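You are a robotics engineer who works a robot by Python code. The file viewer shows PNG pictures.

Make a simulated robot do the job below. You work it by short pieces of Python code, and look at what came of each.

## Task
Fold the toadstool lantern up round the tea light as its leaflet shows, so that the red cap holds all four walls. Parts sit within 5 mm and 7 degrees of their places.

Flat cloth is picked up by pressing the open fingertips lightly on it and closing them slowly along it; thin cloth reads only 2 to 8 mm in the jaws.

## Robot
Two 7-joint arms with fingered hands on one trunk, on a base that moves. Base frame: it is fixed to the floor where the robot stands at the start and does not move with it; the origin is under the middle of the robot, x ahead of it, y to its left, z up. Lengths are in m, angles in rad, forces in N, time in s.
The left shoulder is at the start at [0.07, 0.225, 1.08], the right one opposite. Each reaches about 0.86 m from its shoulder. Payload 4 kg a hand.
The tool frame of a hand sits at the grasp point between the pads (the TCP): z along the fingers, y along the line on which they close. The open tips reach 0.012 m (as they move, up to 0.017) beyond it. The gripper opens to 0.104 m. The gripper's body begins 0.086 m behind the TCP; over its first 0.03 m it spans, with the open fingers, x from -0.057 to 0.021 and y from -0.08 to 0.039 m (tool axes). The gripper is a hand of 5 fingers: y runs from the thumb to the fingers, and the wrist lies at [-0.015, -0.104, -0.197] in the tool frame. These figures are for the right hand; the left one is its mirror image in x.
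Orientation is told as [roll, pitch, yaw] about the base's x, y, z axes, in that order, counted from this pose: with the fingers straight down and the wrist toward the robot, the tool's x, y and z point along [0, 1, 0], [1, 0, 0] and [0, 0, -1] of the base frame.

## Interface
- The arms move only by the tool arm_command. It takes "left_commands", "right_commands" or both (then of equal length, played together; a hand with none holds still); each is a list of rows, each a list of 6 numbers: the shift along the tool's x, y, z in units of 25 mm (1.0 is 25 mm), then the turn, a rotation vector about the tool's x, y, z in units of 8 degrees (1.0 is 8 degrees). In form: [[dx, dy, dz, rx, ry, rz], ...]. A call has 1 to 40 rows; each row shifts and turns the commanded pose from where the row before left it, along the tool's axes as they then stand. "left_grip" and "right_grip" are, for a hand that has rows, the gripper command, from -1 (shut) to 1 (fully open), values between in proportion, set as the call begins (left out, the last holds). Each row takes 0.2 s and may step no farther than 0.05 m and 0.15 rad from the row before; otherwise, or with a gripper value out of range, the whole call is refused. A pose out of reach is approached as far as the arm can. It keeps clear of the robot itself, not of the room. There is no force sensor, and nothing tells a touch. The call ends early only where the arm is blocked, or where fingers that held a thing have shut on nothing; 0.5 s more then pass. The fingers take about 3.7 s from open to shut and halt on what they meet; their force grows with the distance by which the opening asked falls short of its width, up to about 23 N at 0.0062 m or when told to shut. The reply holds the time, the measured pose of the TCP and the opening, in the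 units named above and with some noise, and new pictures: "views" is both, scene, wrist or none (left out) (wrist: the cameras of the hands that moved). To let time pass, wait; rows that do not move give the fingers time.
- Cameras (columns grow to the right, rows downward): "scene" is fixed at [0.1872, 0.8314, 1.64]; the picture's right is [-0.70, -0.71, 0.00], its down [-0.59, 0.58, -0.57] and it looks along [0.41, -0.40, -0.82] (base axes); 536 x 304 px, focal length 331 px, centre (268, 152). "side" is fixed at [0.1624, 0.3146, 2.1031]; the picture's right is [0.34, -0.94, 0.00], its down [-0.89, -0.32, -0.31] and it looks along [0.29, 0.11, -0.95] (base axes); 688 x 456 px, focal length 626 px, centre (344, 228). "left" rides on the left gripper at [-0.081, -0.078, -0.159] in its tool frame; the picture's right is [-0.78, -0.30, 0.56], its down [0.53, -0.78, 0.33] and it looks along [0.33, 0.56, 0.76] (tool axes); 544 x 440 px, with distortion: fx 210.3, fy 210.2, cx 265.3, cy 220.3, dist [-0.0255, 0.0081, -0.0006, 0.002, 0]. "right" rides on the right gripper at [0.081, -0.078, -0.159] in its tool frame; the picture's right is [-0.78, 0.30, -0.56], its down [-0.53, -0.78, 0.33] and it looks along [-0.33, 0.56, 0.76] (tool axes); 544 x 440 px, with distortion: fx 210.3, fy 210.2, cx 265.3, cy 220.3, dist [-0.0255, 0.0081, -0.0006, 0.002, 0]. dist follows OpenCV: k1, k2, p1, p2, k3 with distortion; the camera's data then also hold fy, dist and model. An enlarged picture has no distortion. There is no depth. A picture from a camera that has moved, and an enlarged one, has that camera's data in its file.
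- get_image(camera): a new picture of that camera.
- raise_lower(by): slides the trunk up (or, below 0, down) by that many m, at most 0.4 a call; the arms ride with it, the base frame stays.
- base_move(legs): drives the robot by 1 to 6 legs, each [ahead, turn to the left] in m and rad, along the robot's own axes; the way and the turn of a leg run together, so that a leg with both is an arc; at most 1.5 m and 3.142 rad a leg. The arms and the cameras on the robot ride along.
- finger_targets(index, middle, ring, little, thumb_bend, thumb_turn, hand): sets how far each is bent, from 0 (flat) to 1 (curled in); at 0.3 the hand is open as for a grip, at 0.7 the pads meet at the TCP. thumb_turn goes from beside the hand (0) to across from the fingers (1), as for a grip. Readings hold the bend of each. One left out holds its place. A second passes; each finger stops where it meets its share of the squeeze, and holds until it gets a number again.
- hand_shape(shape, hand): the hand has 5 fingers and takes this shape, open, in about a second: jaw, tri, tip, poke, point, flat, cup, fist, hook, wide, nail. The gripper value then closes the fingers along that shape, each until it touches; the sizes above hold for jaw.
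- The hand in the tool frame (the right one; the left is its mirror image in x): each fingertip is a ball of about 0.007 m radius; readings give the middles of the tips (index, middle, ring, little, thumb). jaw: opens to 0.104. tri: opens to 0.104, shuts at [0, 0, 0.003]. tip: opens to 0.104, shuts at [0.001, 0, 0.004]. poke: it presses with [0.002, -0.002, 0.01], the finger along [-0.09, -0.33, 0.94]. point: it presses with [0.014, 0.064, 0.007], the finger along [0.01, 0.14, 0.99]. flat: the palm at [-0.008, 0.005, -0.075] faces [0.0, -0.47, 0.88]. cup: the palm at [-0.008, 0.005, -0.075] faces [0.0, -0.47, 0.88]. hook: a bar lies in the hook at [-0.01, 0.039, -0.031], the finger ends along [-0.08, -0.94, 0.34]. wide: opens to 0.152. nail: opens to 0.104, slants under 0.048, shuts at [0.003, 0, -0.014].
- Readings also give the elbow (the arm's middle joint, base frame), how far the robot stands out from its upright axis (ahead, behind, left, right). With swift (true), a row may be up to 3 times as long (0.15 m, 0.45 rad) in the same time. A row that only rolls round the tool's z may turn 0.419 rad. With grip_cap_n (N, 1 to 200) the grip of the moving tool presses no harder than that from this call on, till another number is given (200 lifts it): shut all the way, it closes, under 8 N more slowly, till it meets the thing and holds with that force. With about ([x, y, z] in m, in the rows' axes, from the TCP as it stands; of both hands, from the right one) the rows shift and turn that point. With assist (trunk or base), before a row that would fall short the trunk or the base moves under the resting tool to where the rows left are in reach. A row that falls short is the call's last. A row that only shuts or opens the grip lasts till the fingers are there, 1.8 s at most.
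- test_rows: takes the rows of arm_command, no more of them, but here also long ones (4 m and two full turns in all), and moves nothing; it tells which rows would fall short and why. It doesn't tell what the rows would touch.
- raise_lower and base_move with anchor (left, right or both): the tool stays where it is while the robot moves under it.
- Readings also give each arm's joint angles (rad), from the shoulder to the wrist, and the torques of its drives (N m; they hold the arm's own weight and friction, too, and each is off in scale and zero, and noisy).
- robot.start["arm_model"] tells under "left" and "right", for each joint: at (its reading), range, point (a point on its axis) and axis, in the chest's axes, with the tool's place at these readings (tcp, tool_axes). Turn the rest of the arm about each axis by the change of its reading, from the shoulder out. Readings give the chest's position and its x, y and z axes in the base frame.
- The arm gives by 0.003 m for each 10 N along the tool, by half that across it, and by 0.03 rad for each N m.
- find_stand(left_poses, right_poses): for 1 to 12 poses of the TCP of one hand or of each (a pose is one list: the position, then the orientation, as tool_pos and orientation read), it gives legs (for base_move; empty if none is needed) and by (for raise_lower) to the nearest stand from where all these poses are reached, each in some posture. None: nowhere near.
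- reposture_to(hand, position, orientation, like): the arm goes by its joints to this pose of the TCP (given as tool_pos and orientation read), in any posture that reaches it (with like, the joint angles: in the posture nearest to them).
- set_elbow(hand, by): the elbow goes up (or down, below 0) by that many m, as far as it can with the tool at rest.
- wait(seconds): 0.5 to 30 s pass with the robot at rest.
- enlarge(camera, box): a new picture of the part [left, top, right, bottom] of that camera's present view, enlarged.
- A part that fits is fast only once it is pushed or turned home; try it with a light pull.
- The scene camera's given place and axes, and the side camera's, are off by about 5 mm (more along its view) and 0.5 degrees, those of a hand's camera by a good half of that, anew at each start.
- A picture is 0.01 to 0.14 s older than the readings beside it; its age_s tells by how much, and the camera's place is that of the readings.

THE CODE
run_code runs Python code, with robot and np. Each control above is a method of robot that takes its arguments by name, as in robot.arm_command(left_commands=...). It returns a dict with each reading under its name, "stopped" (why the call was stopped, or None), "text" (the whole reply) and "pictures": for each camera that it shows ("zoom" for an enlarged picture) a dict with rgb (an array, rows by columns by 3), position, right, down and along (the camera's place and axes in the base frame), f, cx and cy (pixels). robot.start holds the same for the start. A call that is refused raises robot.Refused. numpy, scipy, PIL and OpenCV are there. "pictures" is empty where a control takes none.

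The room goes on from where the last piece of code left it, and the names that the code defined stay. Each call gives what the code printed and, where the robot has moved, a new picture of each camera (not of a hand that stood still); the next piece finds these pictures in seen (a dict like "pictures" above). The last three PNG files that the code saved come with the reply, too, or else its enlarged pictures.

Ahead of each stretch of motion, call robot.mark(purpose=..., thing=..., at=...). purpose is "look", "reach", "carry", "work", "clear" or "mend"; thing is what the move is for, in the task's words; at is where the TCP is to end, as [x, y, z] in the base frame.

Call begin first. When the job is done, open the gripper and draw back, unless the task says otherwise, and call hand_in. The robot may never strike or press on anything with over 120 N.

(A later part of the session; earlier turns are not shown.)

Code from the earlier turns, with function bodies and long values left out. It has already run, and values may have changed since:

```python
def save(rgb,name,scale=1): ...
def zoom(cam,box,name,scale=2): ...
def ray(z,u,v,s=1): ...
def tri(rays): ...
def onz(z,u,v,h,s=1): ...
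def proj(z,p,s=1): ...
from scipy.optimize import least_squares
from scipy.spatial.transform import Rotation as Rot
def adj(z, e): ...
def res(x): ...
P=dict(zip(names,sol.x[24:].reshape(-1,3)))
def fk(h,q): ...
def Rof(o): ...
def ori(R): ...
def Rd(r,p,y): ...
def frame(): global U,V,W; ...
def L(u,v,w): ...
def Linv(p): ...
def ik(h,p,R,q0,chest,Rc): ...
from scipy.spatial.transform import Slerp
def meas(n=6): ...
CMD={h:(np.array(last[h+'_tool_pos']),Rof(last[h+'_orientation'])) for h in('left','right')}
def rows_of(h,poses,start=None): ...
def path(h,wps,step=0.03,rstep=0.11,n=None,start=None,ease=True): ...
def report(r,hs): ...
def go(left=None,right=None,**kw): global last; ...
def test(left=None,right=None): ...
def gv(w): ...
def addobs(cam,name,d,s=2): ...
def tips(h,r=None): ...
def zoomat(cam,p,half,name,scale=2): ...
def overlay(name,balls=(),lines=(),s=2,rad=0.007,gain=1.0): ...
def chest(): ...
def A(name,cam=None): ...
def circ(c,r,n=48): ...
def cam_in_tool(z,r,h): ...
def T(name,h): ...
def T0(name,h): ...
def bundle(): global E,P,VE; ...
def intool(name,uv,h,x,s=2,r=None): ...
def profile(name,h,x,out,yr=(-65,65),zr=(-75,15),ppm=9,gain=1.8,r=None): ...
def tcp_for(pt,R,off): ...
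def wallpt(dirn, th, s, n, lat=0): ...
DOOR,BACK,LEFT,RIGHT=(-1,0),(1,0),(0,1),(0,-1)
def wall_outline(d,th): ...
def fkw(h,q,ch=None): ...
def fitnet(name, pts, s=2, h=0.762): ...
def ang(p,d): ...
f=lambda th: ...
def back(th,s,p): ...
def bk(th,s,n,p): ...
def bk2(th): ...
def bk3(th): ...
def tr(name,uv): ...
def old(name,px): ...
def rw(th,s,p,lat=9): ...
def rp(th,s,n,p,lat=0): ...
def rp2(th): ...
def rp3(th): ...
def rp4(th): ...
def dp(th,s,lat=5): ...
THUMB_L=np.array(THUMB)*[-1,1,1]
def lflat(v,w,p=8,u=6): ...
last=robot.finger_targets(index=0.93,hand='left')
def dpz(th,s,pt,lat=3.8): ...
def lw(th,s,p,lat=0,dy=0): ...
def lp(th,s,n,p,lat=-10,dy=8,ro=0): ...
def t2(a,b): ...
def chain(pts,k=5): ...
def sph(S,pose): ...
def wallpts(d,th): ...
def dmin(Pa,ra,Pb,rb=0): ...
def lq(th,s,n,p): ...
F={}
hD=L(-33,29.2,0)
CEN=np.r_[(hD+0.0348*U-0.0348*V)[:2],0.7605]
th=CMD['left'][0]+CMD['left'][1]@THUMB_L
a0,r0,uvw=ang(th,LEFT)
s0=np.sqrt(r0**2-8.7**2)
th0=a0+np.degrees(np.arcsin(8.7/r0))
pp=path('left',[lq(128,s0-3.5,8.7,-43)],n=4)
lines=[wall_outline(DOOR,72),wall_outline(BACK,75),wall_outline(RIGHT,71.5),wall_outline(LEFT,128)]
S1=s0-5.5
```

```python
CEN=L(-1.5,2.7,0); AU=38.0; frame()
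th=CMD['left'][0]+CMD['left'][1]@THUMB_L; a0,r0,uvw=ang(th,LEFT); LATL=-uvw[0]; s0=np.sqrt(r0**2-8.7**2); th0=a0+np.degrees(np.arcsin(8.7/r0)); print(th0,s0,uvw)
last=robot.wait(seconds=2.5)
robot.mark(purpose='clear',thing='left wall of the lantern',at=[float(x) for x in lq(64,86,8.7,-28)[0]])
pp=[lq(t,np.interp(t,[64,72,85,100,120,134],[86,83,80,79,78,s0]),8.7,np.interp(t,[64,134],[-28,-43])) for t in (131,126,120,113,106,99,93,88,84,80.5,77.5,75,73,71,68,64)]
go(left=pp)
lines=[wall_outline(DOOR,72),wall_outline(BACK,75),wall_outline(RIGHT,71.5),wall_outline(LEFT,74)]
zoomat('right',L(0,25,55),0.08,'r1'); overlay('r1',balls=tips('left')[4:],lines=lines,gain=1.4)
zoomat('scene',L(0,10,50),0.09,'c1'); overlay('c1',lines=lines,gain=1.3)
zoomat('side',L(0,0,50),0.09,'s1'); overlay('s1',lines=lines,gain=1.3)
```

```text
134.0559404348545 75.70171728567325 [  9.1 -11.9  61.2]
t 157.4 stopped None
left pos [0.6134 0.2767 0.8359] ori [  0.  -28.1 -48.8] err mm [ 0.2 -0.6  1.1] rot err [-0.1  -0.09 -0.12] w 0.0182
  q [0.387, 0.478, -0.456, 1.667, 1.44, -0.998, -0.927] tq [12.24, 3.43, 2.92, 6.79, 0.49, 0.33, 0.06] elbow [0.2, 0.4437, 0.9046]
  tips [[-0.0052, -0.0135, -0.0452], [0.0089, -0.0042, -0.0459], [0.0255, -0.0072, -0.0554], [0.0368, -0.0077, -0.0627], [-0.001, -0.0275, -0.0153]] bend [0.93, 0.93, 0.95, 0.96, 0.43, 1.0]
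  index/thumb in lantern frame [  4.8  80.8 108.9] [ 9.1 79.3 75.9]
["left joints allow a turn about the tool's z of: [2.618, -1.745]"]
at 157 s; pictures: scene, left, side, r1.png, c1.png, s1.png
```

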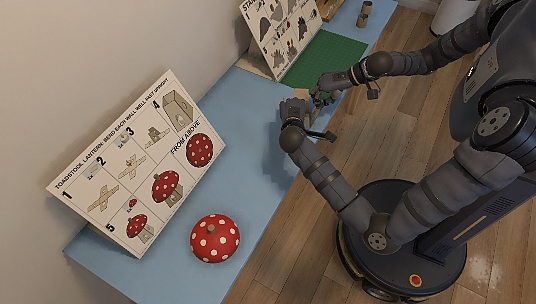

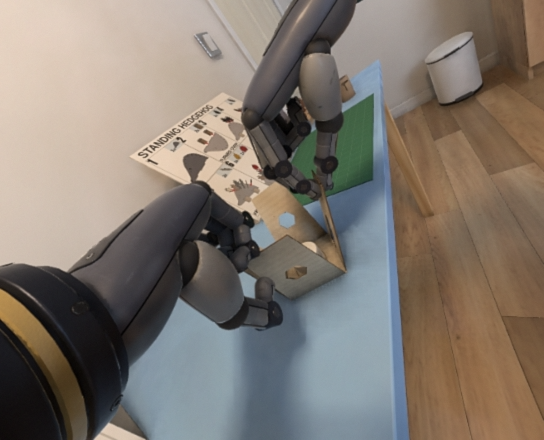

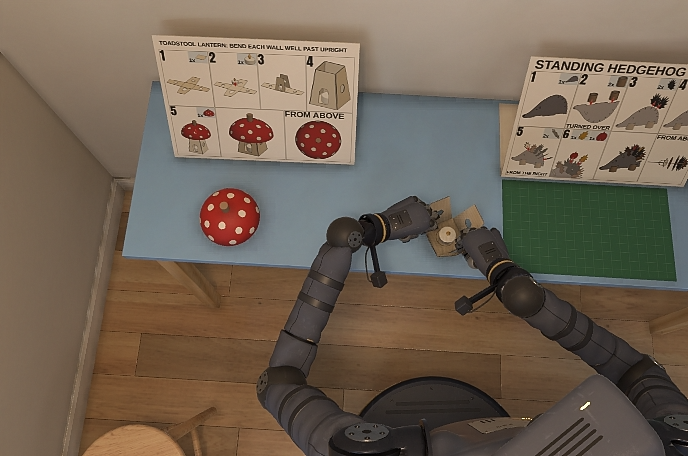

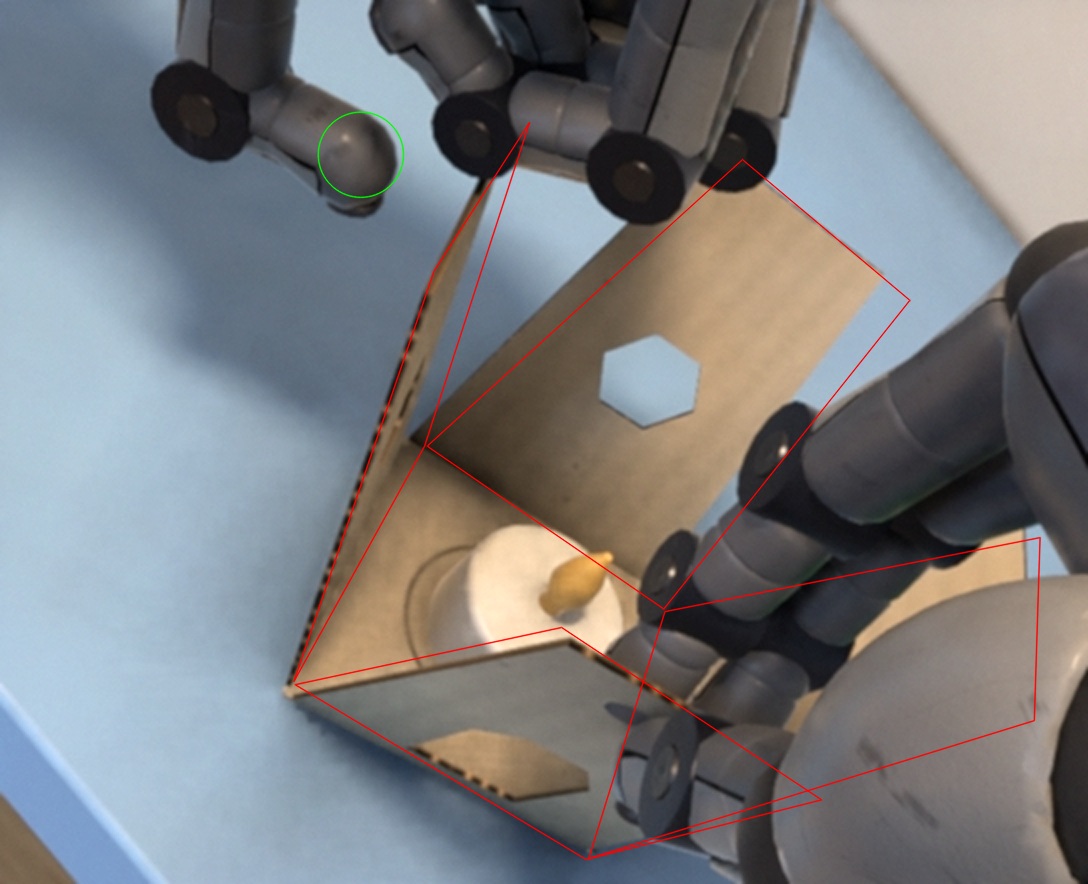

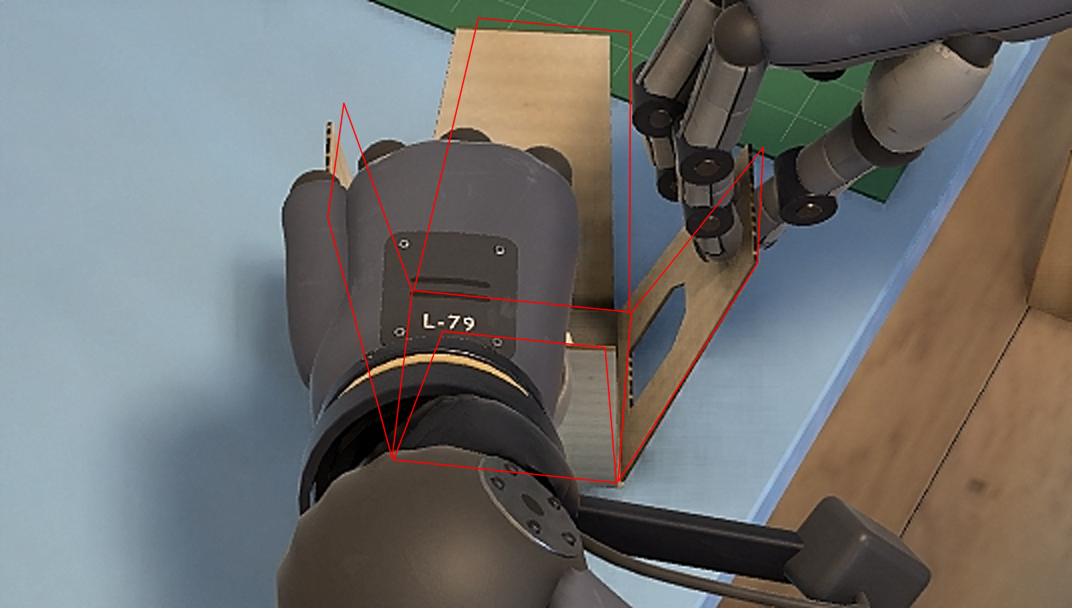

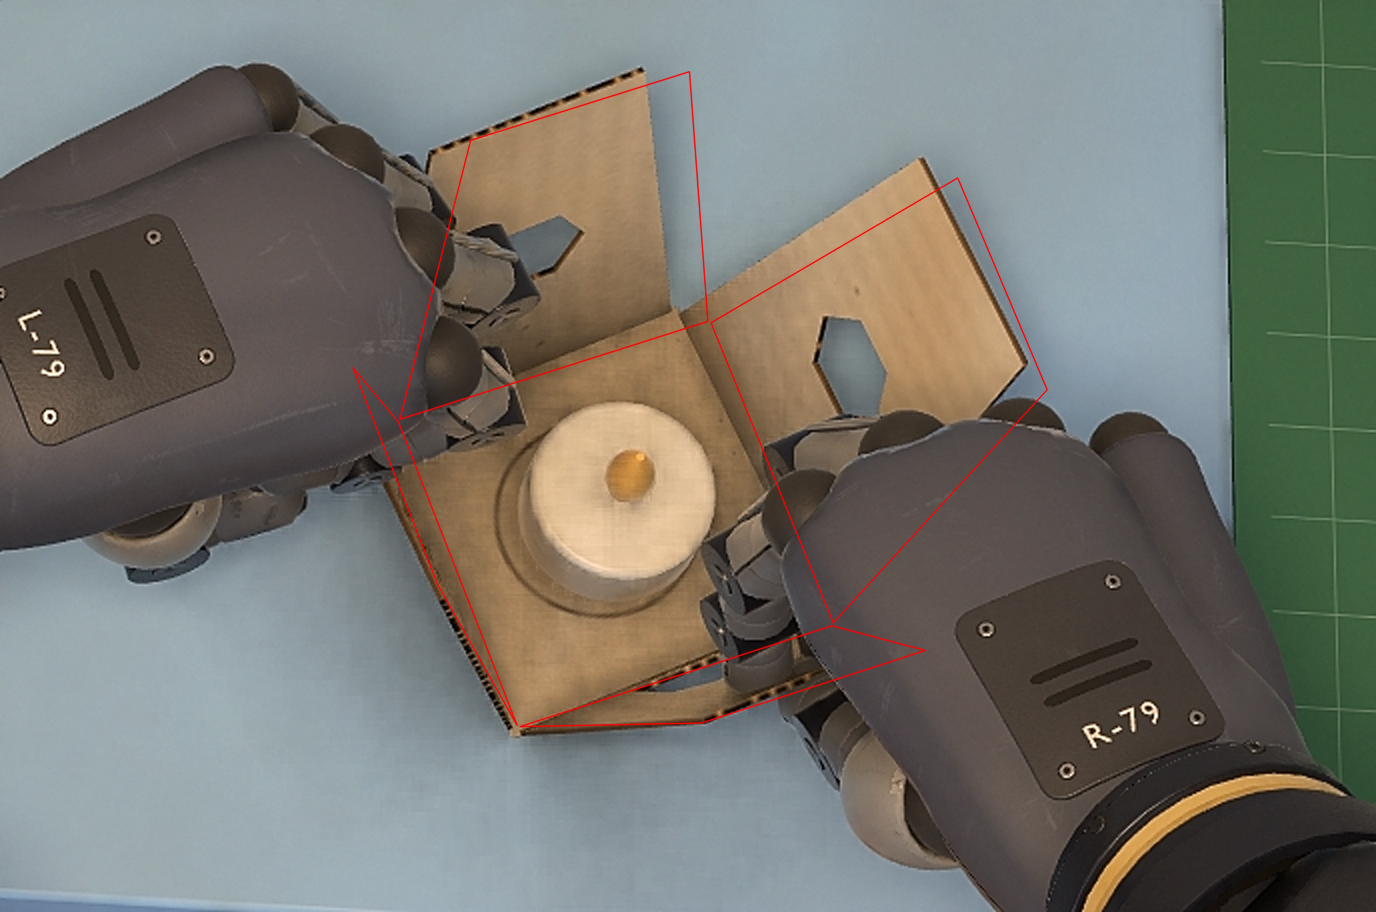

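```python
c_,a_=fitnet('s1',{(-34.5,34.5):(517,731),(34.5,-34.5):(676,309)})
CEN=np.r_[c_,0.7605]; AU=float(a_); frame()
ringpx=[(497,510),(503,552),(530,590),(570,612),(605,616),(650,606),(685,580),(503,478),(525,447)]
toppx=[(530,490),(545,540),(590,573),(625,578),(670,567),(700,535),(714,490),(700,445),(665,412),(620,402),(575,413),(545,442)]
def fitc(nm,px,w):
    X=np.array([Linv(onz(A(nm),*x,0.7605+w/1000,2))[:2] for x in px]); s=least_squares(lambda c:np.linalg.norm(X-c[:2],axis=1)-c[2],[0,0,20]); return s.x.round(2),np.abs(s.fun).max().round(2)
print('ring',fitc('s1',ringpx,1.5),'top',fitc('s1',toppx,17.5))
print('flame',Linv(tri([ray(A('s1'),640,456,2),ray(A('r1'),608,556,2)])[0]).round(1),Linv(onz(A('s1'),640,456,0.7605+0.0395,2)).round(1))
for nm,obs_,d in (('backR',{'s1':(643,70),'c1':(329,122),'r1':(884,274)},BACK),('rightB',{'s1':(921,158),'c1':(457,28),'r1':(1024,538)},RIGHT),('rightD',{'s1':(1026,362),'c1':(610,35)},RIGHT),('leftD',{'s1':(441,600),'c1':(612,347),'r1':(430,290)},LEFT),('doorL',{'s1':(706,721),'c1':(757,263),'r1':(570,642)},DOOR)):
    p_,e=tri([ray(A(k),*v,2) for k,v in obs_.items()]); print(nm,ang(p_,d),e)
zoomat('side',L(0,0,10),0.05,'s2'); overlay('s2',lines=[circ(L(0,0,1.5),0.0235),circ(L(0,0,17.5),0.019)],gain=1.4)
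```

```text
centre [0.6329 0.2353] angle 42.387841171800886 res [[-0.1, 0.0], [0.1, -0.0]]
ring (array([-0.24, -0.31, 21.12]), np.float64(0.3)) top (array([-0.05, -2.65, 18.71]), np.float64(0.63))
flame [ 0.2 -3.7 38.5] [ 0.  -2.8 39.5]
backR (74.7, 94.3, array([ 59.3, -23.3,  91.7])) [0.7, 0.1, 0.6]
rightB (67.8, 91.7, array([ 22. , -69.2,  85.7])) [3.0, 0.7, 2.5]
rightD (71.5, 95.1, array([-23.3, -64.6,  91. ])) [0.3, 0.3]
leftD (75.0, 93.6, array([-22.5,  58.7,  91.2])) [1.0, 0.7, 0.4]
doorL (71.6, 93.6, array([-64. ,  22.6,  89.6])) [0.5, 0.3, 0.6]
at 157 s; pictures: s2.png
```

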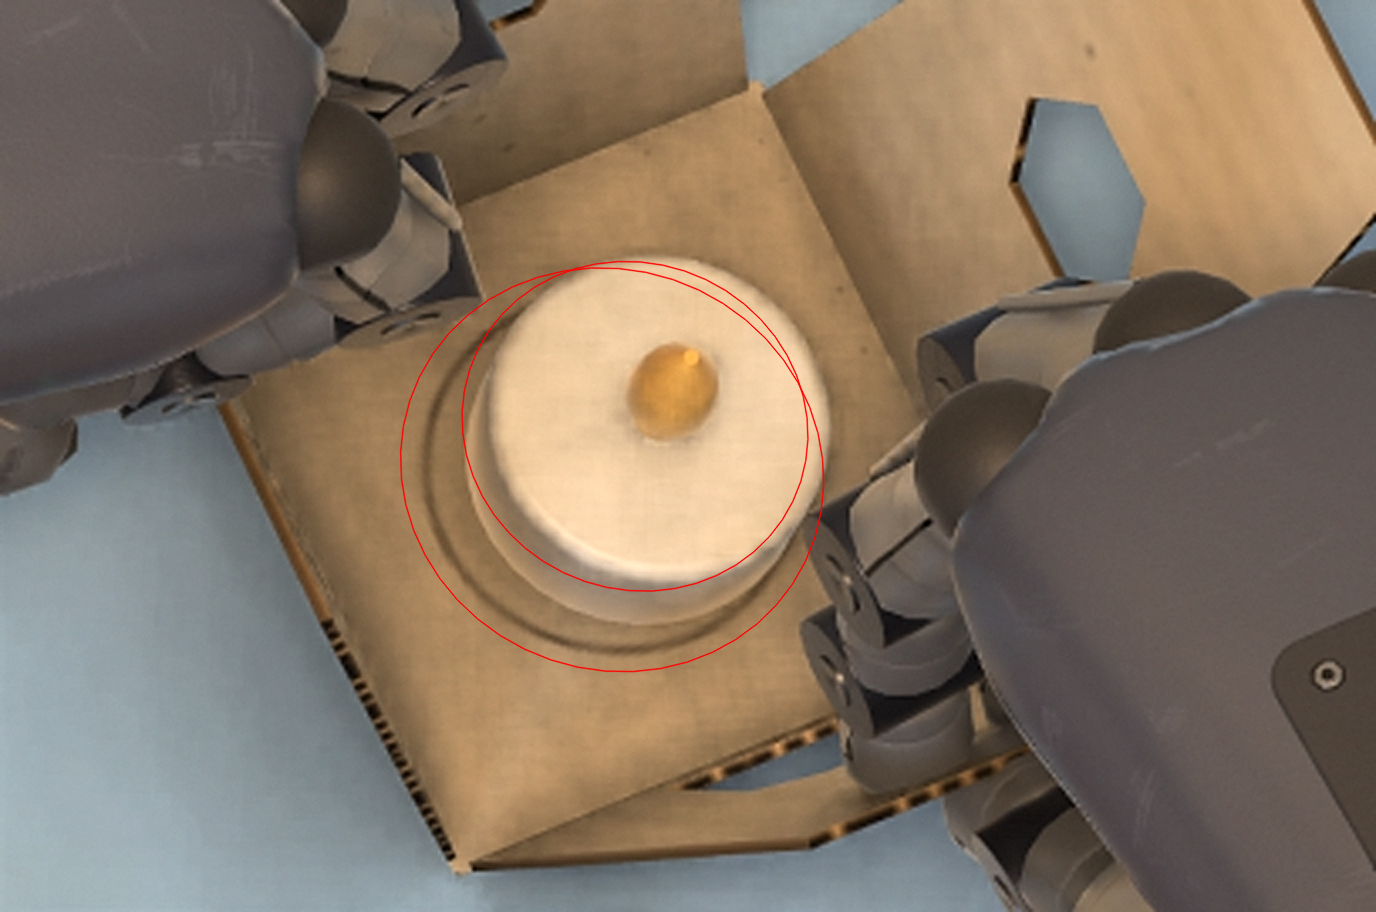

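```python
zoomat('side',[0.5129,0.709,0.80],0.08,'capS'); overlay('capS',gain=1.3)
zoom('side',[170,105,365,168],'lf',2)
zoomat('scene',[0.5129,0.709,0.80],0.08,'capC'); overlay('capC',gain=1.3)
print(P['knob'])
```

```text
[0.5129 0.709  0.8399]
at 157 s; pictures: capS.png, lf.png, capC.png
```

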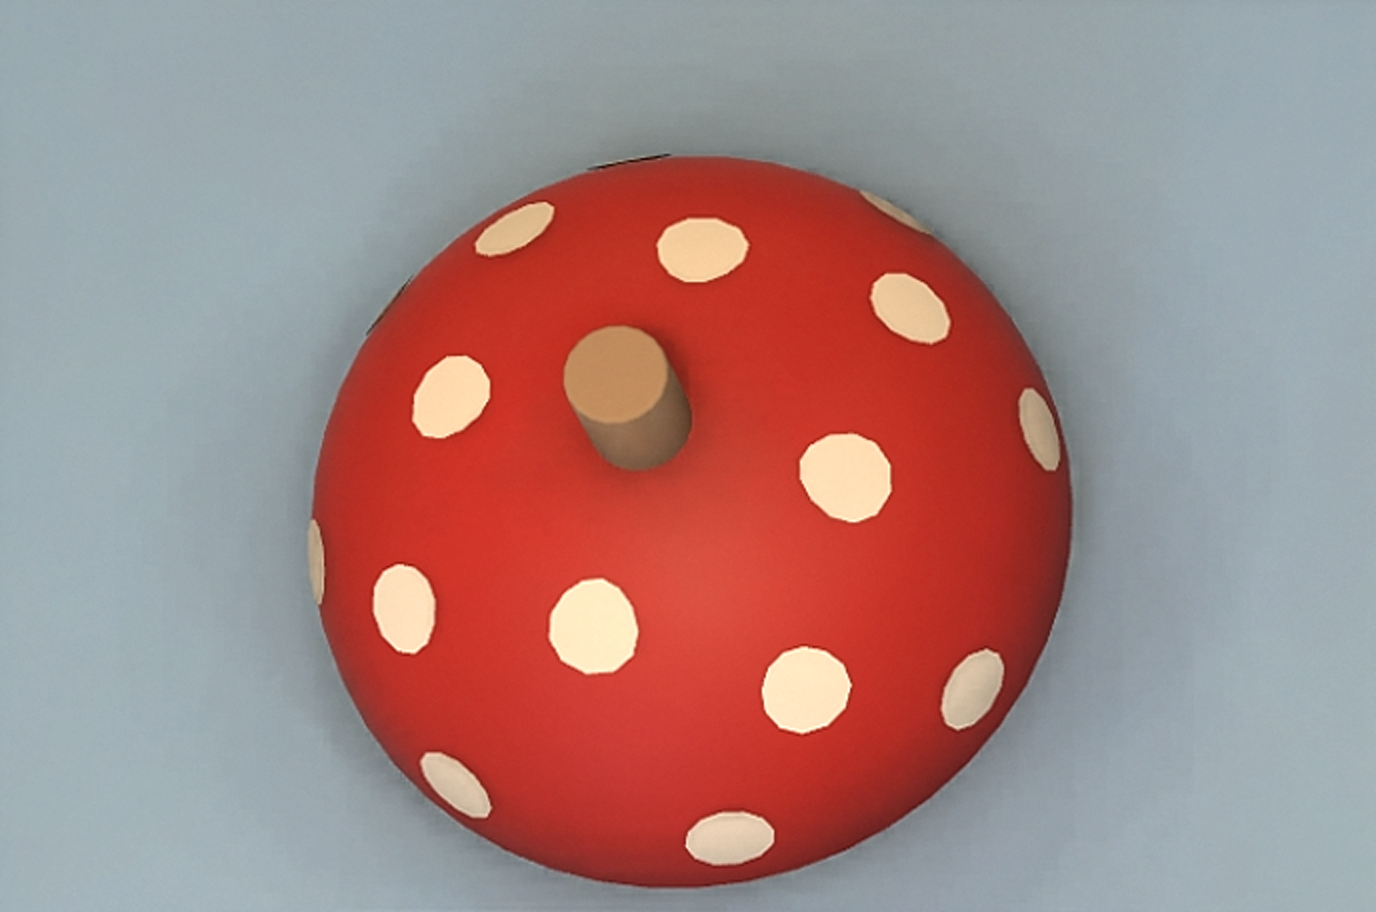

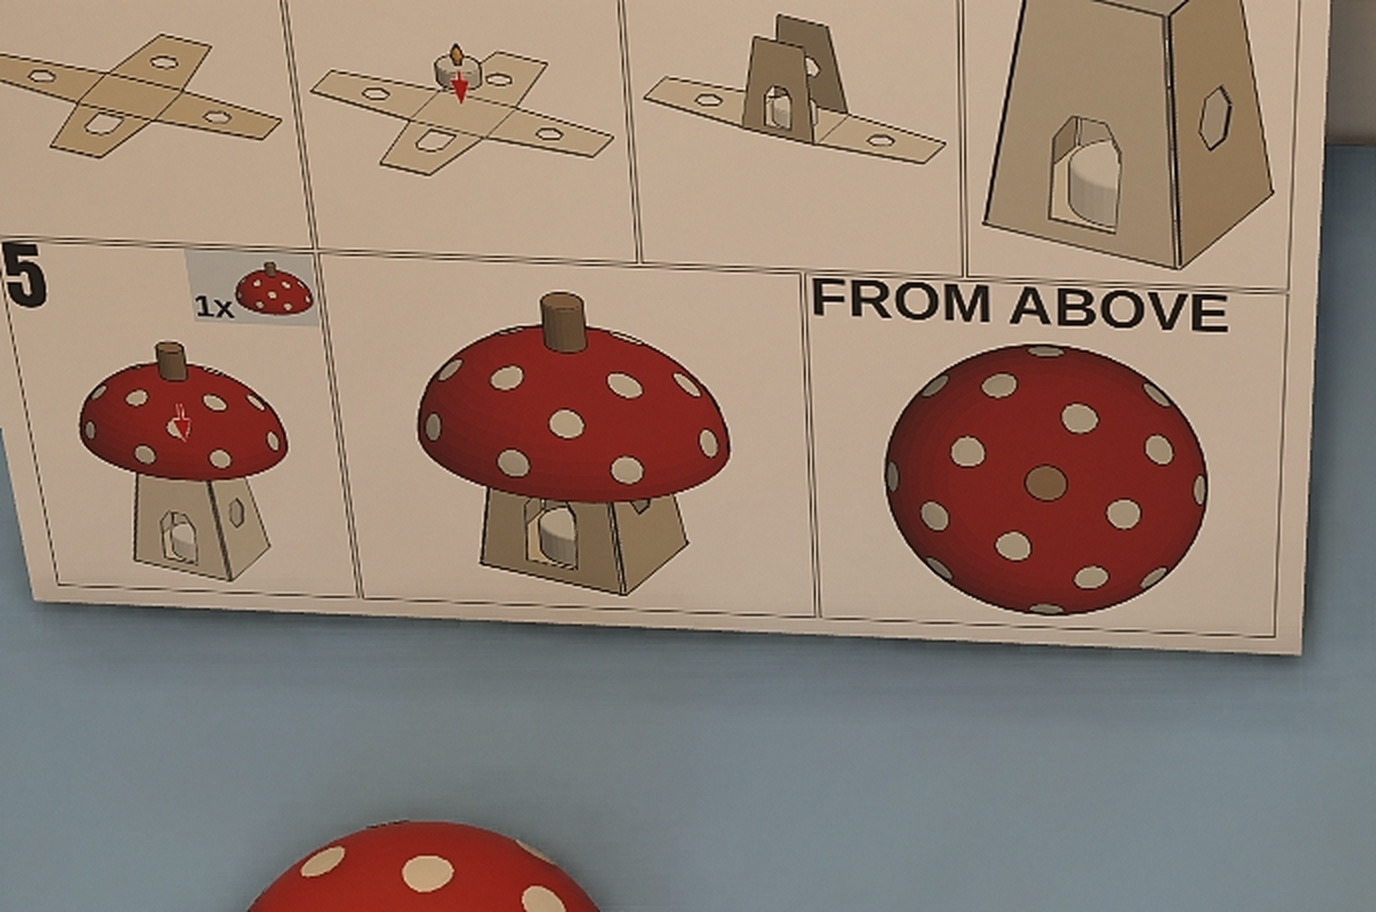

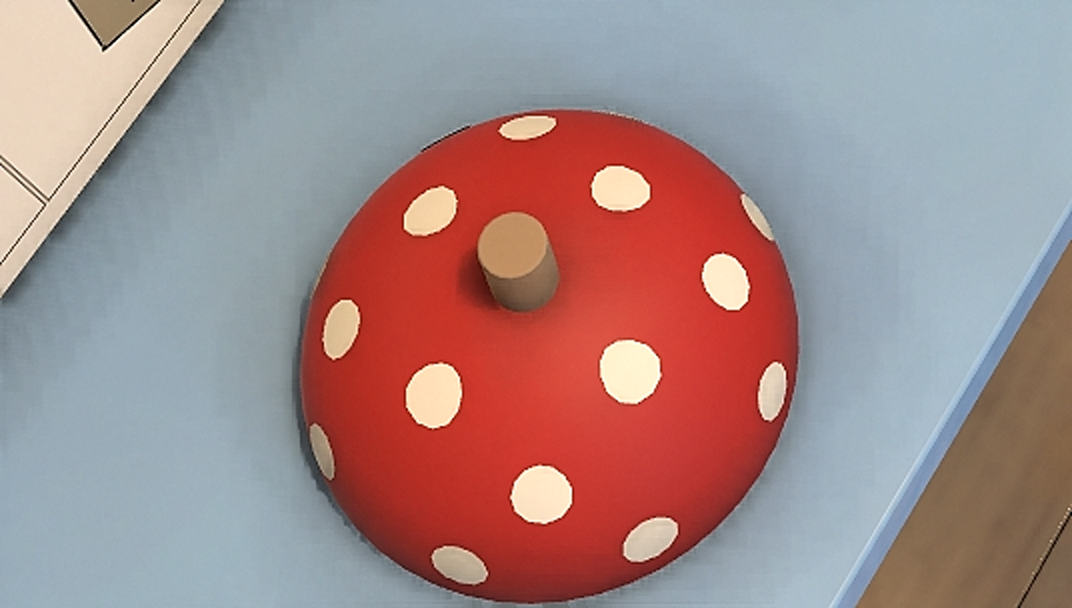

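```python
sp={'knob':((616,373),(512,244)),'i0':((702,250),(430,210)),'i1':((846,477),(620,188)),'i2':((594,626),(631,371)),'i3':((451,396),(434,395)),'m0':((910,308),(528,127)),'m1':((806,690),(726,281)),'m2':((404,608),(541,494)),'m3':((515,228),(341,329)),'o1':((973,689),(758,216)),'o2':((730,838),(772,391)),'o3':((455,785),(650,539)),'o4':((316,562),(459,565))}
SP={}
for k,(a,b) in sp.items():
    p_,e=tri([ray(A('capS'),*a,2),ray(A('capC'),*b,2)]); SP[k]=p_
cc=np.mean([SP[k] for k in SP if k[0] in 'im'],0); print(cc,SP['knob'])
for k,p_ in SP.items(): d=(p_-cc)*1000; print(k,'r',np.hypot(*d[:2]).round(1),'az',np.degrees(np.arctan2(d[1],d[0])).round(1),'h',((p_[2]-0.7605)*1000).round(1))
def RG(pt,dy=0):
    t=np.radians(pt); R=np.c_[np.cos(t)*W+np.sin(t)*U,-V,np.cos(t)*U-np.sin(t)*W]; return Rot.from_rotvec(W*np.radians(dy)).as_matrix()@R
qr=np.array(last['right_joint angles'])
for pos in ((-110,0,75),(-80,0,60),(-20,0,53)):
    print(pos,ik('right',L(*pos),RG(8),qr,*chest()))
ql=np.array(last['left_joint angles'])
for yaw in (-20,0,20,40): print('pick',yaw,ik('left',np.r_[cc[:2],0.833],Rd(0,0,yaw),ql,*chest()))
for yaw in (-80,-60,-40,-20):
    for w in (120,175,260): print('place',yaw,w,ik('left',L(0,0,w),Rd(0,0,yaw),ql,*chest()))
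```

```text
[0.5128 0.709  0.803 ] [0.5129 0.709  0.84  ]
knob r 0.1 az -2.9 h 79.5
i0 r 35.7 az 7.6 h 48.1
i1 r 35.7 az -82.4 h 48.2
i2 r 35.8 az -172.1 h 47.9
i3 r 35.7 az 97.5 h 47.5
m0 r 51.0 az -37.2 h 37.2
m1 r 51.0 az -127.1 h 36.7
m2 r 51.1 az 142.8 h 37.2
m3 r 51.1 az 52.9 h 37.0
o1 r 65.0 az -104.2 h 17.1
o2 r 64.6 az -149.1 h 16.3
o3 r 64.9 az 165.8 h 16.9
o4 r 64.8 az 120.8 h 16.7
(-110, 0, 75) (array([ 0.0827,  0.2497, -1.2314,  1.8394, -1.2954, -1.5363,  2.9933]), np.float64(8.505438511700342e-05), array([ 0.3471, -0.2053,  0.8497]))
(-80, 0, 60) (array([ 0.0251,  0.1542, -1.0822,  1.7261, -1.3551, -1.3758,  3.002 ]), np.float64(0.00018151999984549217), array([ 0.3215, -0.183 ,  0.844 ]))
(-20, 0, 53) (array([ 0.0668,  0.0072, -0.9352,  1.5469, -1.3874, -1.2199,  3.002 ]), np.float64(0.00032121576174651327), array([ 0.3196, -0.1334,  0.8439]))
pick -20 (array([ 0.7444,  0.8806, -0.3583,  0.9026,  1.4429, -1.2981, -1.0925]), np.float64(7.881395795754195e-05), array([0.188 , 0.5518, 1.0269]))
pick 0 (array([ 0.5757,  0.9383, -0.3062,  1.1502,  1.3005, -1.1081, -0.6086]), np.float64(1.961239797877554e-05), array([0.1508, 0.5509, 1.0154]))
pick 20 (array([ 0.4582,  0.9035, -0.1964,  1.3233,  0.9723, -1.0805, -0.1106]), np.float64(2.216850214061006e-05), array([0.1384, 0.5398, 0.9955]))
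pick 40 (array([ 0.414 ,  0.7607, -0.0537,  1.4261,  0.576 , -1.2185,  0.2704]), np.float64(3.393223539719788e-05), array([0.1544, 0.5138, 0.9612]))
place -80 120 (array([ 0.9151,  0.2861, -0.7927,  1.4027,  1.3591, -1.5474, -0.953 ]), np.float64(2.859474143357754e-05), array([0.3457, 0.4302, 0.9884]))
place -80 175 (array([ 1.0015,  0.2864, -0.7711,  1.4401,  1.4113, -1.6183, -0.8686]), np.float64(2.8418953902020776e-05), array([0.3595, 0.436 , 1.0121]))
place -80 260 (array([ 1.1553,  0.267 , -0.7351,  1.4379,  1.4983, -1.7202, -0.7603]), np.float64(3.28941895017079e-05), array([0.3828, 0.439 , 1.0564]))
place -60 120 (array([ 0.8304,  0.335 , -0.7608,  1.5802,  1.1793, -1.4314, -0.5796]), np.float64(2.0990451952544038e-05), array([0.3217, 0.4381, 0.9701]))
place -60 175 (array([ 0.9273,  0.3358, -0.7447,  1.6165,  1.2358, -1.5111, -0.5   ]), np.float64(2.4192095018942806e-05), array([0.3387, 0.4452, 0.9949]))
place -60 260 (array([ 1.0987,  0.3203, -0.7198,  1.6143,  1.3359, -1.6199, -0.3977]), np.float64(2.925485386373235e-05), array([0.3663, 0.4511, 1.0418]))
place -40 120 (array([ 0.729 ,  0.3172, -0.7   ,  1.728 ,  0.9009, -1.4251, -0.2129]), np.float64(3.5057808409489476e-05), array([0.3045, 0.4263, 0.9461]))
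place -40 175 (array([ 0.8402,  0.3211, -0.6941,  1.7642,  0.9702, -1.5156, -0.1368]), np.float64(3.804388418678669e-05), array([0.326 , 0.4361, 0.9725]))
place -40 260 (array([ 1.0359,  0.3144, -0.6852,  1.762 ,  1.0951, -1.6306, -0.0361]), np.float64(4.1598918495398856e-05), array([0.3591, 0.4468, 1.0241]))
place -20 120 (array([ 0.6223,  0.2254, -0.6297,  1.8322,  0.5662, -1.518 ,  0.0899]), np.float64(4.841744831141334e-05), array([0.2955, 0.3923, 0.9186]))
place -20 175 (array([ 0.7483,  0.2337, -0.6352,  1.8687,  0.649 , -1.6255,  0.164 ]), np.float64(5.14309471595643e-05), array([0.3224, 0.4056, 0.9464]))
place -20 260 (array([ 0.9681,  0.2368, -0.6391,  1.8665,  0.7999, -1.756 ,  0.2702]), np.float64(5.521524156989787e-05), array([0.3627, 0.4222, 1.0025]))
at 157 s; pictures: none, as the robot has not moved
```

```python
for dy in (0,10,20,45,70,80,90):
    q=qr.copy()
    for d in (-110,-60,-20):
        R=RG(8,dy); zz=R[:,2].copy(); zz[2]=0; zz/=np.linalg.norm(zz); p_=L(0,0,55)+zz*d/1000
        for it in range(3): q,e,el=ik('right',p_,R,q,*chest())
        print(dy,d,q.round(2),round(e*1000,1),el.round(3),'wrist',(p_+R@[-0.015,-0.104,-0.197]).round(3))
# door opening outline
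for px in ((410,750),(476,729),(536,738),(585,770),(588,789),(512,799)):
    o,d=ray(A('r1'),*px,2); nrm=np.cross(V,wallpt(DOOR,71.6,90,0)-wallpt(DOOR,71.6,0,0)); p0_=wallpt(DOOR,71.6,0,0); p_=o+d*((p0_-o)@nrm)/(d@nrm); print(ang(p_,DOOR))
```

```text
0 -110 [-0.21  0.09 -0.9   1.78 -1.56 -1.18  3.  ] 0.3 [ 0.244 -0.191  0.847] wrist [0.336 0.105 0.828]
0 -60 [-0.08  0.03 -0.89  1.66 -1.48 -1.18  2.99] 0.0 [ 0.279 -0.157  0.842] wrist [0.373 0.139 0.828]
0 -20 [ 0.04 -0.02 -0.89  1.55 -1.43 -1.18  2.99] 0.0 [ 0.308 -0.13   0.843] wrist [0.402 0.166 0.828]
10 -110 [-0.21  0.24 -0.85  1.87 -1.45 -0.99  3.  ] 0.0 [ 0.265 -0.238  0.853] wrist [0.363 0.055 0.828]
10 -60 [-0.08  0.16 -0.86  1.76 -1.39 -0.99  2.97] 0.0 [ 0.293 -0.199  0.844] wrist [0.394 0.095 0.828]
10 -20 [ 0.02  0.1  -0.87  1.65 -1.35 -0.99  2.96] 0.0 [ 0.317 -0.167  0.843] wrist [0.418 0.127 0.828]
20 -110 [-0.53 -0.26 -0.19  1.93  0.29  0.03  0.88] 0.0 [ 0.127 -0.128  0.888] wrist [0.398 0.011 0.828]
20 -60 [-0.42 -0.37 -0.18  1.82  0.27  0.01  0.81] 0.0 [ 0.149 -0.084  0.884] wrist [0.422 0.056 0.828]
20 -20 [-0.32 -0.4  -0.2   1.71  1.17  0.06 -0.12] 0.1 [ 0.174 -0.062  0.879] wrist [0.44  0.091 0.828]
45 -110 [-0.17  0.45 -0.42  1.84  0.61 -0.03  1.21] 0.0 [ 0.311 -0.297  0.873] wrist [ 0.515 -0.067  0.828]
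45 -60 [-0.11  0.29 -0.43  1.78  0.55 -0.1   1.15] 0.0 [ 0.308 -0.245  0.854] wrist [ 0.517 -0.017  0.828]
45 -20 [-0.07  0.17 -0.44  1.71  0.5  -0.13  1.11] 0.0 [ 0.307 -0.204  0.845] wrist [0.519 0.023 0.828]
70 -110 [ 0.1   0.07  0.13  1.46  1.49 -1.08 -0.02] 0.0 [ 0.352 -0.161  0.847] wrist [ 0.654 -0.088  0.828]
70 -60 [ 0.09  0.08 -0.04  1.49  1.51 -0.91  0.01] 0.0 [ 0.349 -0.164  0.847] wrist [ 0.635 -0.042  0.828]
70 -20 [ 0.1   0.1  -0.19  1.49  1.52 -0.77  0.03] 0.0 [ 0.353 -0.165  0.847] wrist [ 0.619 -0.005  0.828]
80 -110 [ 0.29  0.08  0.14  1.23  1.5  -1.27 -0.1 ] 0.0 [ 0.407 -0.145  0.863] wrist [ 0.71  -0.08   0.828]
80 -60 [ 0.24  0.07 -0.01  1.3   1.53 -1.13 -0.06] 0.0 [ 0.392 -0.146  0.857] wrist [ 0.683 -0.038  0.828]
80 -20 [ 0.22  0.08 -0.14  1.34  1.57 -1.   -0.04] 0.0 [ 0.387 -0.148  0.856] wrist [ 0.661 -0.004  0.828]
90 -110 [ 0.49  0.08  0.16  0.93  1.47 -1.45 -0.22] 0.0 [ 0.465 -0.122  0.892] wrist [ 0.763 -0.062  0.828]
90 -60 [ 0.41  0.05  0.03  1.07  1.51 -1.33 -0.16] 0.0 [ 0.438 -0.12   0.878] wrist [ 0.729 -0.025  0.828]
90 -20 [ 0.35  0.05 -0.09  1.15  1.55 -1.22 -0.12] 0.0 [ 0.422 -0.123  0.87 ] wrist [0.702 0.005 0.828]
(-108.4, 1.9, array([-33.9,   7.5,  -1. ]))
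(71.6, 34.2, array([-45.3,   9. ,  33.2]))
(71.6, 46.7, array([-49.2,   3.1,  45.1]))
(71.6, 43.6, array([-48.3,  -8.6,  42.1]))
(71.6, 33.7, array([-45.1, -14.8,  32.7]))
(71.6, 0.5, array([-34.7, -15. ,   1.2]))
at 157 s; pictures: none, as the robot has not moved
```

```python
KN=np.array([0.5128,0.709]); Rpick=Rd(0,0,25); KOFF=np.array([0,0.0012,0.004])
def kp(w): return tcp_for(np.r_[KN,0.7605+w/1000],Rpick,KOFF)
Rg=RG(9,90)
def slerp(Ra,Rb,t): return Slerp([0,1],Rot.from_matrix([Ra,Rb]))(t).as_matrix()
prc,Rrc=CMD['right']; plc,Rlc=CMD['left']; print(Linv(prc),Linv(plc))
rA=[(prc,Rrc)]*5+path('right',[(prc-0.024*Rrc[:,2],Rrc),(L(-52,-30,124),slerp(Rrc,Rg,0.22))],n=5)
rB=path('right',[(L(-18,-62,108),slerp(Rrc,Rg,0.58)),(L(0,-66,66),slerp(Rrc,Rg,0.95)),(L(0,-48,55),Rg)],n=18,start=rA[-1])
lA=path('left',[(plc+0.025*V+0.012*W,slerp(Rlc,Rpick,0.04)),(np.array([0.555,0.40,0.885]),slerp(Rlc,Rpick,0.33))],n=10)
lB=path('left',[(np.array([0.522,0.62,0.895]),slerp(Rlc,Rpick,0.85)),kp(112),kp(94)],n=18,start=lA[-1])
t_=test(left=lA+lB,right=rA+rB)
WS=np.array(chain([(6,83,-13,8),(10,55,-45,9.5),(12,30,-82,11),(10,-20,-110,14)])+chain([(-11,83,-13,8),(-9,35,-82,11)],8)+chain([(-28,83,-17,8),(-28,31,-82,11)],8)+chain([(-43,75,-30,8),(-47,22,-82,11),(-44,-20,-110,14)],8)+chain([(0,-83,-13,8),(4,-55,-60,13),(6,-35,-90,18),(-8,5,-88,13)]))
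WS2=WS.copy(); WS2[:,1]=np.where(np.abs(WS[:,1])>35,np.sign(WS[:,1])*(35+(np.abs(WS[:,1])-35)*33/48),WS[:,1]); WS2[:,2]+=np.clip((WS[:,2]+82)/69,0,1)*12
ALLW=np.vstack([wallpts(DOOR,71.6),wallpts(BACK,74.7),wallpts(RIGHT,71.5),wallpts(LEFT,75)])
for i,ps_ in enumerate([rA[-1]]+rB+[(L(0,v,54),Rg) for v in (-35,-25,-18)]):
    o=[]
    for S_ in (WS,WS2):
        Pl,rl=sph(S_,ps_); o+=[dmin(Pl,rl,ALLW),(Pl[:,2]-rl).min()]
    print(i,Linv(ps_[0]).round(0),np.round(o,1))
```

```text
[-61.4773   0.3698  82.76  ] [13.799  44.2987 74.31  ]
28 rows: every row is in reach
left fingertips at the last pose, as now bent (base frame): [[0.502, 0.699, 0.902], [0.505, 0.716, 0.904], [0.496, 0.729, 0.912], [0.49, 0.739, 0.919], [0.488, 0.697, 0.872]]
right fingertips at the last pose, as now bent (base frame): [[0.666, 0.206, 0.822], [0.668, 0.205, 0.807], [0.708, 0.146, 0.801], [0.711, 0.14, 0.79], [0.659, 0.198, 0.813]]
0 [-52. -30. 124.] [ 47.  113.6  33.7 105. ]
1 [-49. -33. 124.] [ 45.6 113.6  31.9 105. ]
2 [-45. -37. 123.] [ 44.2 113.4  29.7 104.9]
3 [-41. -41. 122.] [ 43.1 112.8  27.3 104.4]
4 [-36. -45. 120.] [ 42.5 111.7  25.5 103.5]
5 [-31. -50. 118.] [ 42.7 110.2  24.8 102.2]
6 [-27. -54. 116.] [ 42.5 108.1  24.5 100.4]
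7 [-23. -58. 113.] [ 42.8 105.6  24.1  97.9]
8 [-19. -61. 109.] [43.2 98.9 24.3 91.4]
9 [-16. -63. 106.] [43.3 90.5 24.8 83.6]
10 [-14. -65. 101.] [43.4 81.3 26.1 75.1]
11 [-11. -67.  96.] [43.3 71.5 27.9 66.1]
12 [ -8. -68.  91.] [42.3 61.5 27.6 56.8]
13 [ -6. -68.  84.] [42.1 51.5 28.1 47.4]
14 [ -4. -68.  78.] [42.1 41.7 28.9 38.3]
15 [ -2. -67.  72.] [42.7 32.5 30.7 29.8]
16 [ -0. -66.  66.] [44.  24.2 32.1 22. ]
17 [  0. -59.  61.] [40.5 16.3 27.3 14.5]
18 [  0. -48.  55.] [34.2  9.2 18.5  7.8]
19 [ -0. -35.  54.] [26.2  8.2  9.5  6.8]
20 [ -0. -25.  54.] [19.9  8.2  5.6  6.8]
21 [  0. -18.  54.] [16.   8.2  1.9  6.8]
at 157 s; pictures: scene, side
```

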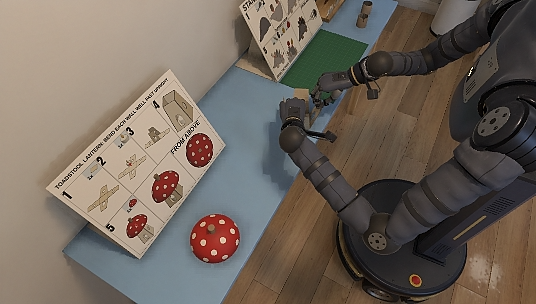

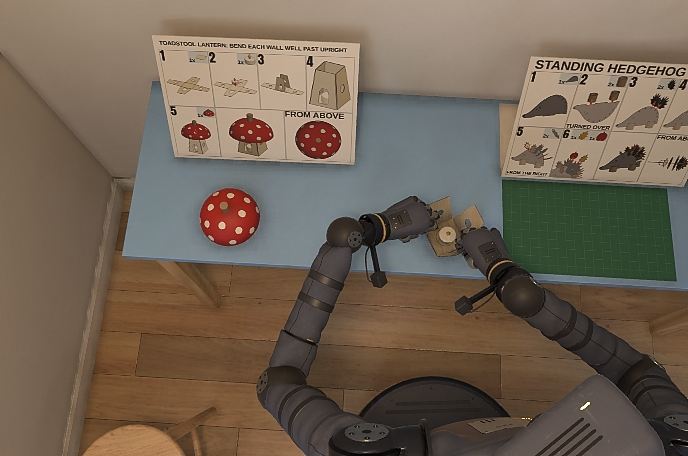

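```python
robot.mark(purpose='reach',thing='red cap (its knob)',at=[float(x) for x in kp(66)[0]])
go(left=lA,right=[(prc,Rrc)],right_grip=gv(0.022))
last=robot.hand_shape(shape='tri',hand='left')
lines=[wall_outline(DOOR,72),wall_outline(BACK,74.7),wall_outline(RIGHT,71.5),wall_outline(LEFT,75)]
zoomat('scene',L(0,0,50),0.09,'c1'); overlay('c1',lines=lines,gain=1.3)
zoomat('side',L(0,0,50),0.09,'s1'); overlay('s1',lines=lines,gain=1.3)
```

```text
t 160.0 stopped None
left pos [0.5549 0.4011 0.8861] ori [ -4.5 -19.1 -23.1] err mm [-0.1  1.1  1.1] rot err [-0.12 -0.01 -0.04] w 0.0182
  q [0.253, 0.773, -0.237, 1.948, 1.253, -1.004, -0.36] tq [10.22, 8.03, 4.03, 6.27, 0.13, 0.66, 0.04] elbow [0.1201, 0.5022, 0.9467]
  tips [[-0.0052, -0.0135, -0.0452], [0.0089, -0.0042, -0.0459], [0.0255, -0.0072, -0.0554], [0.0368, -0.0077, -0.0627], [-0.001, -0.0275, -0.0153]] bend [0.93, 0.93, 0.95, 0.96, 0.43, 1.0]
  index/thumb in lantern frame [ 41.2 199.5 164.2] [ 41.5 203.4 131.1]
right pos [0.5871 0.1943 0.844 ] ori [ -0.1 -12.6  40.6] err mm [-0.1  0.2  0.7] rot err [-0.34  0.23 -0.  ] w 0.0211
  q [0.384, 0.314, -0.873, 2.11, 0.0, -1.389, 0.661] tq [11.01, -3.72, 3.83, 4.08, -0.59, 0.86, 0.02] elbow [0.4488, -0.1909, 0.8846]
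  tips [[0.0074, 0.0187, 0.0039], [-0.0097, 0.018, 0.0036], [-0.025, -0.007, -0.0553], [-0.0366, -0.0073, -0.0615], [0.0003, -0.0192, 0.003]] bend [0.61, 0.62, 0.95, 0.96, 0.62, 1.0]
  index/thumb in lantern frame [-42.1   7.4  83.8] [-79.5   1.5  76.4]
["left joints allow a turn about the tool's z of: [2.967, -1.92]", "right joints allow a turn about the tool's z of: [1.047, -4.363]"]
at 161 s; pictures: scene, right, left, side, c1.png, s1.png
```

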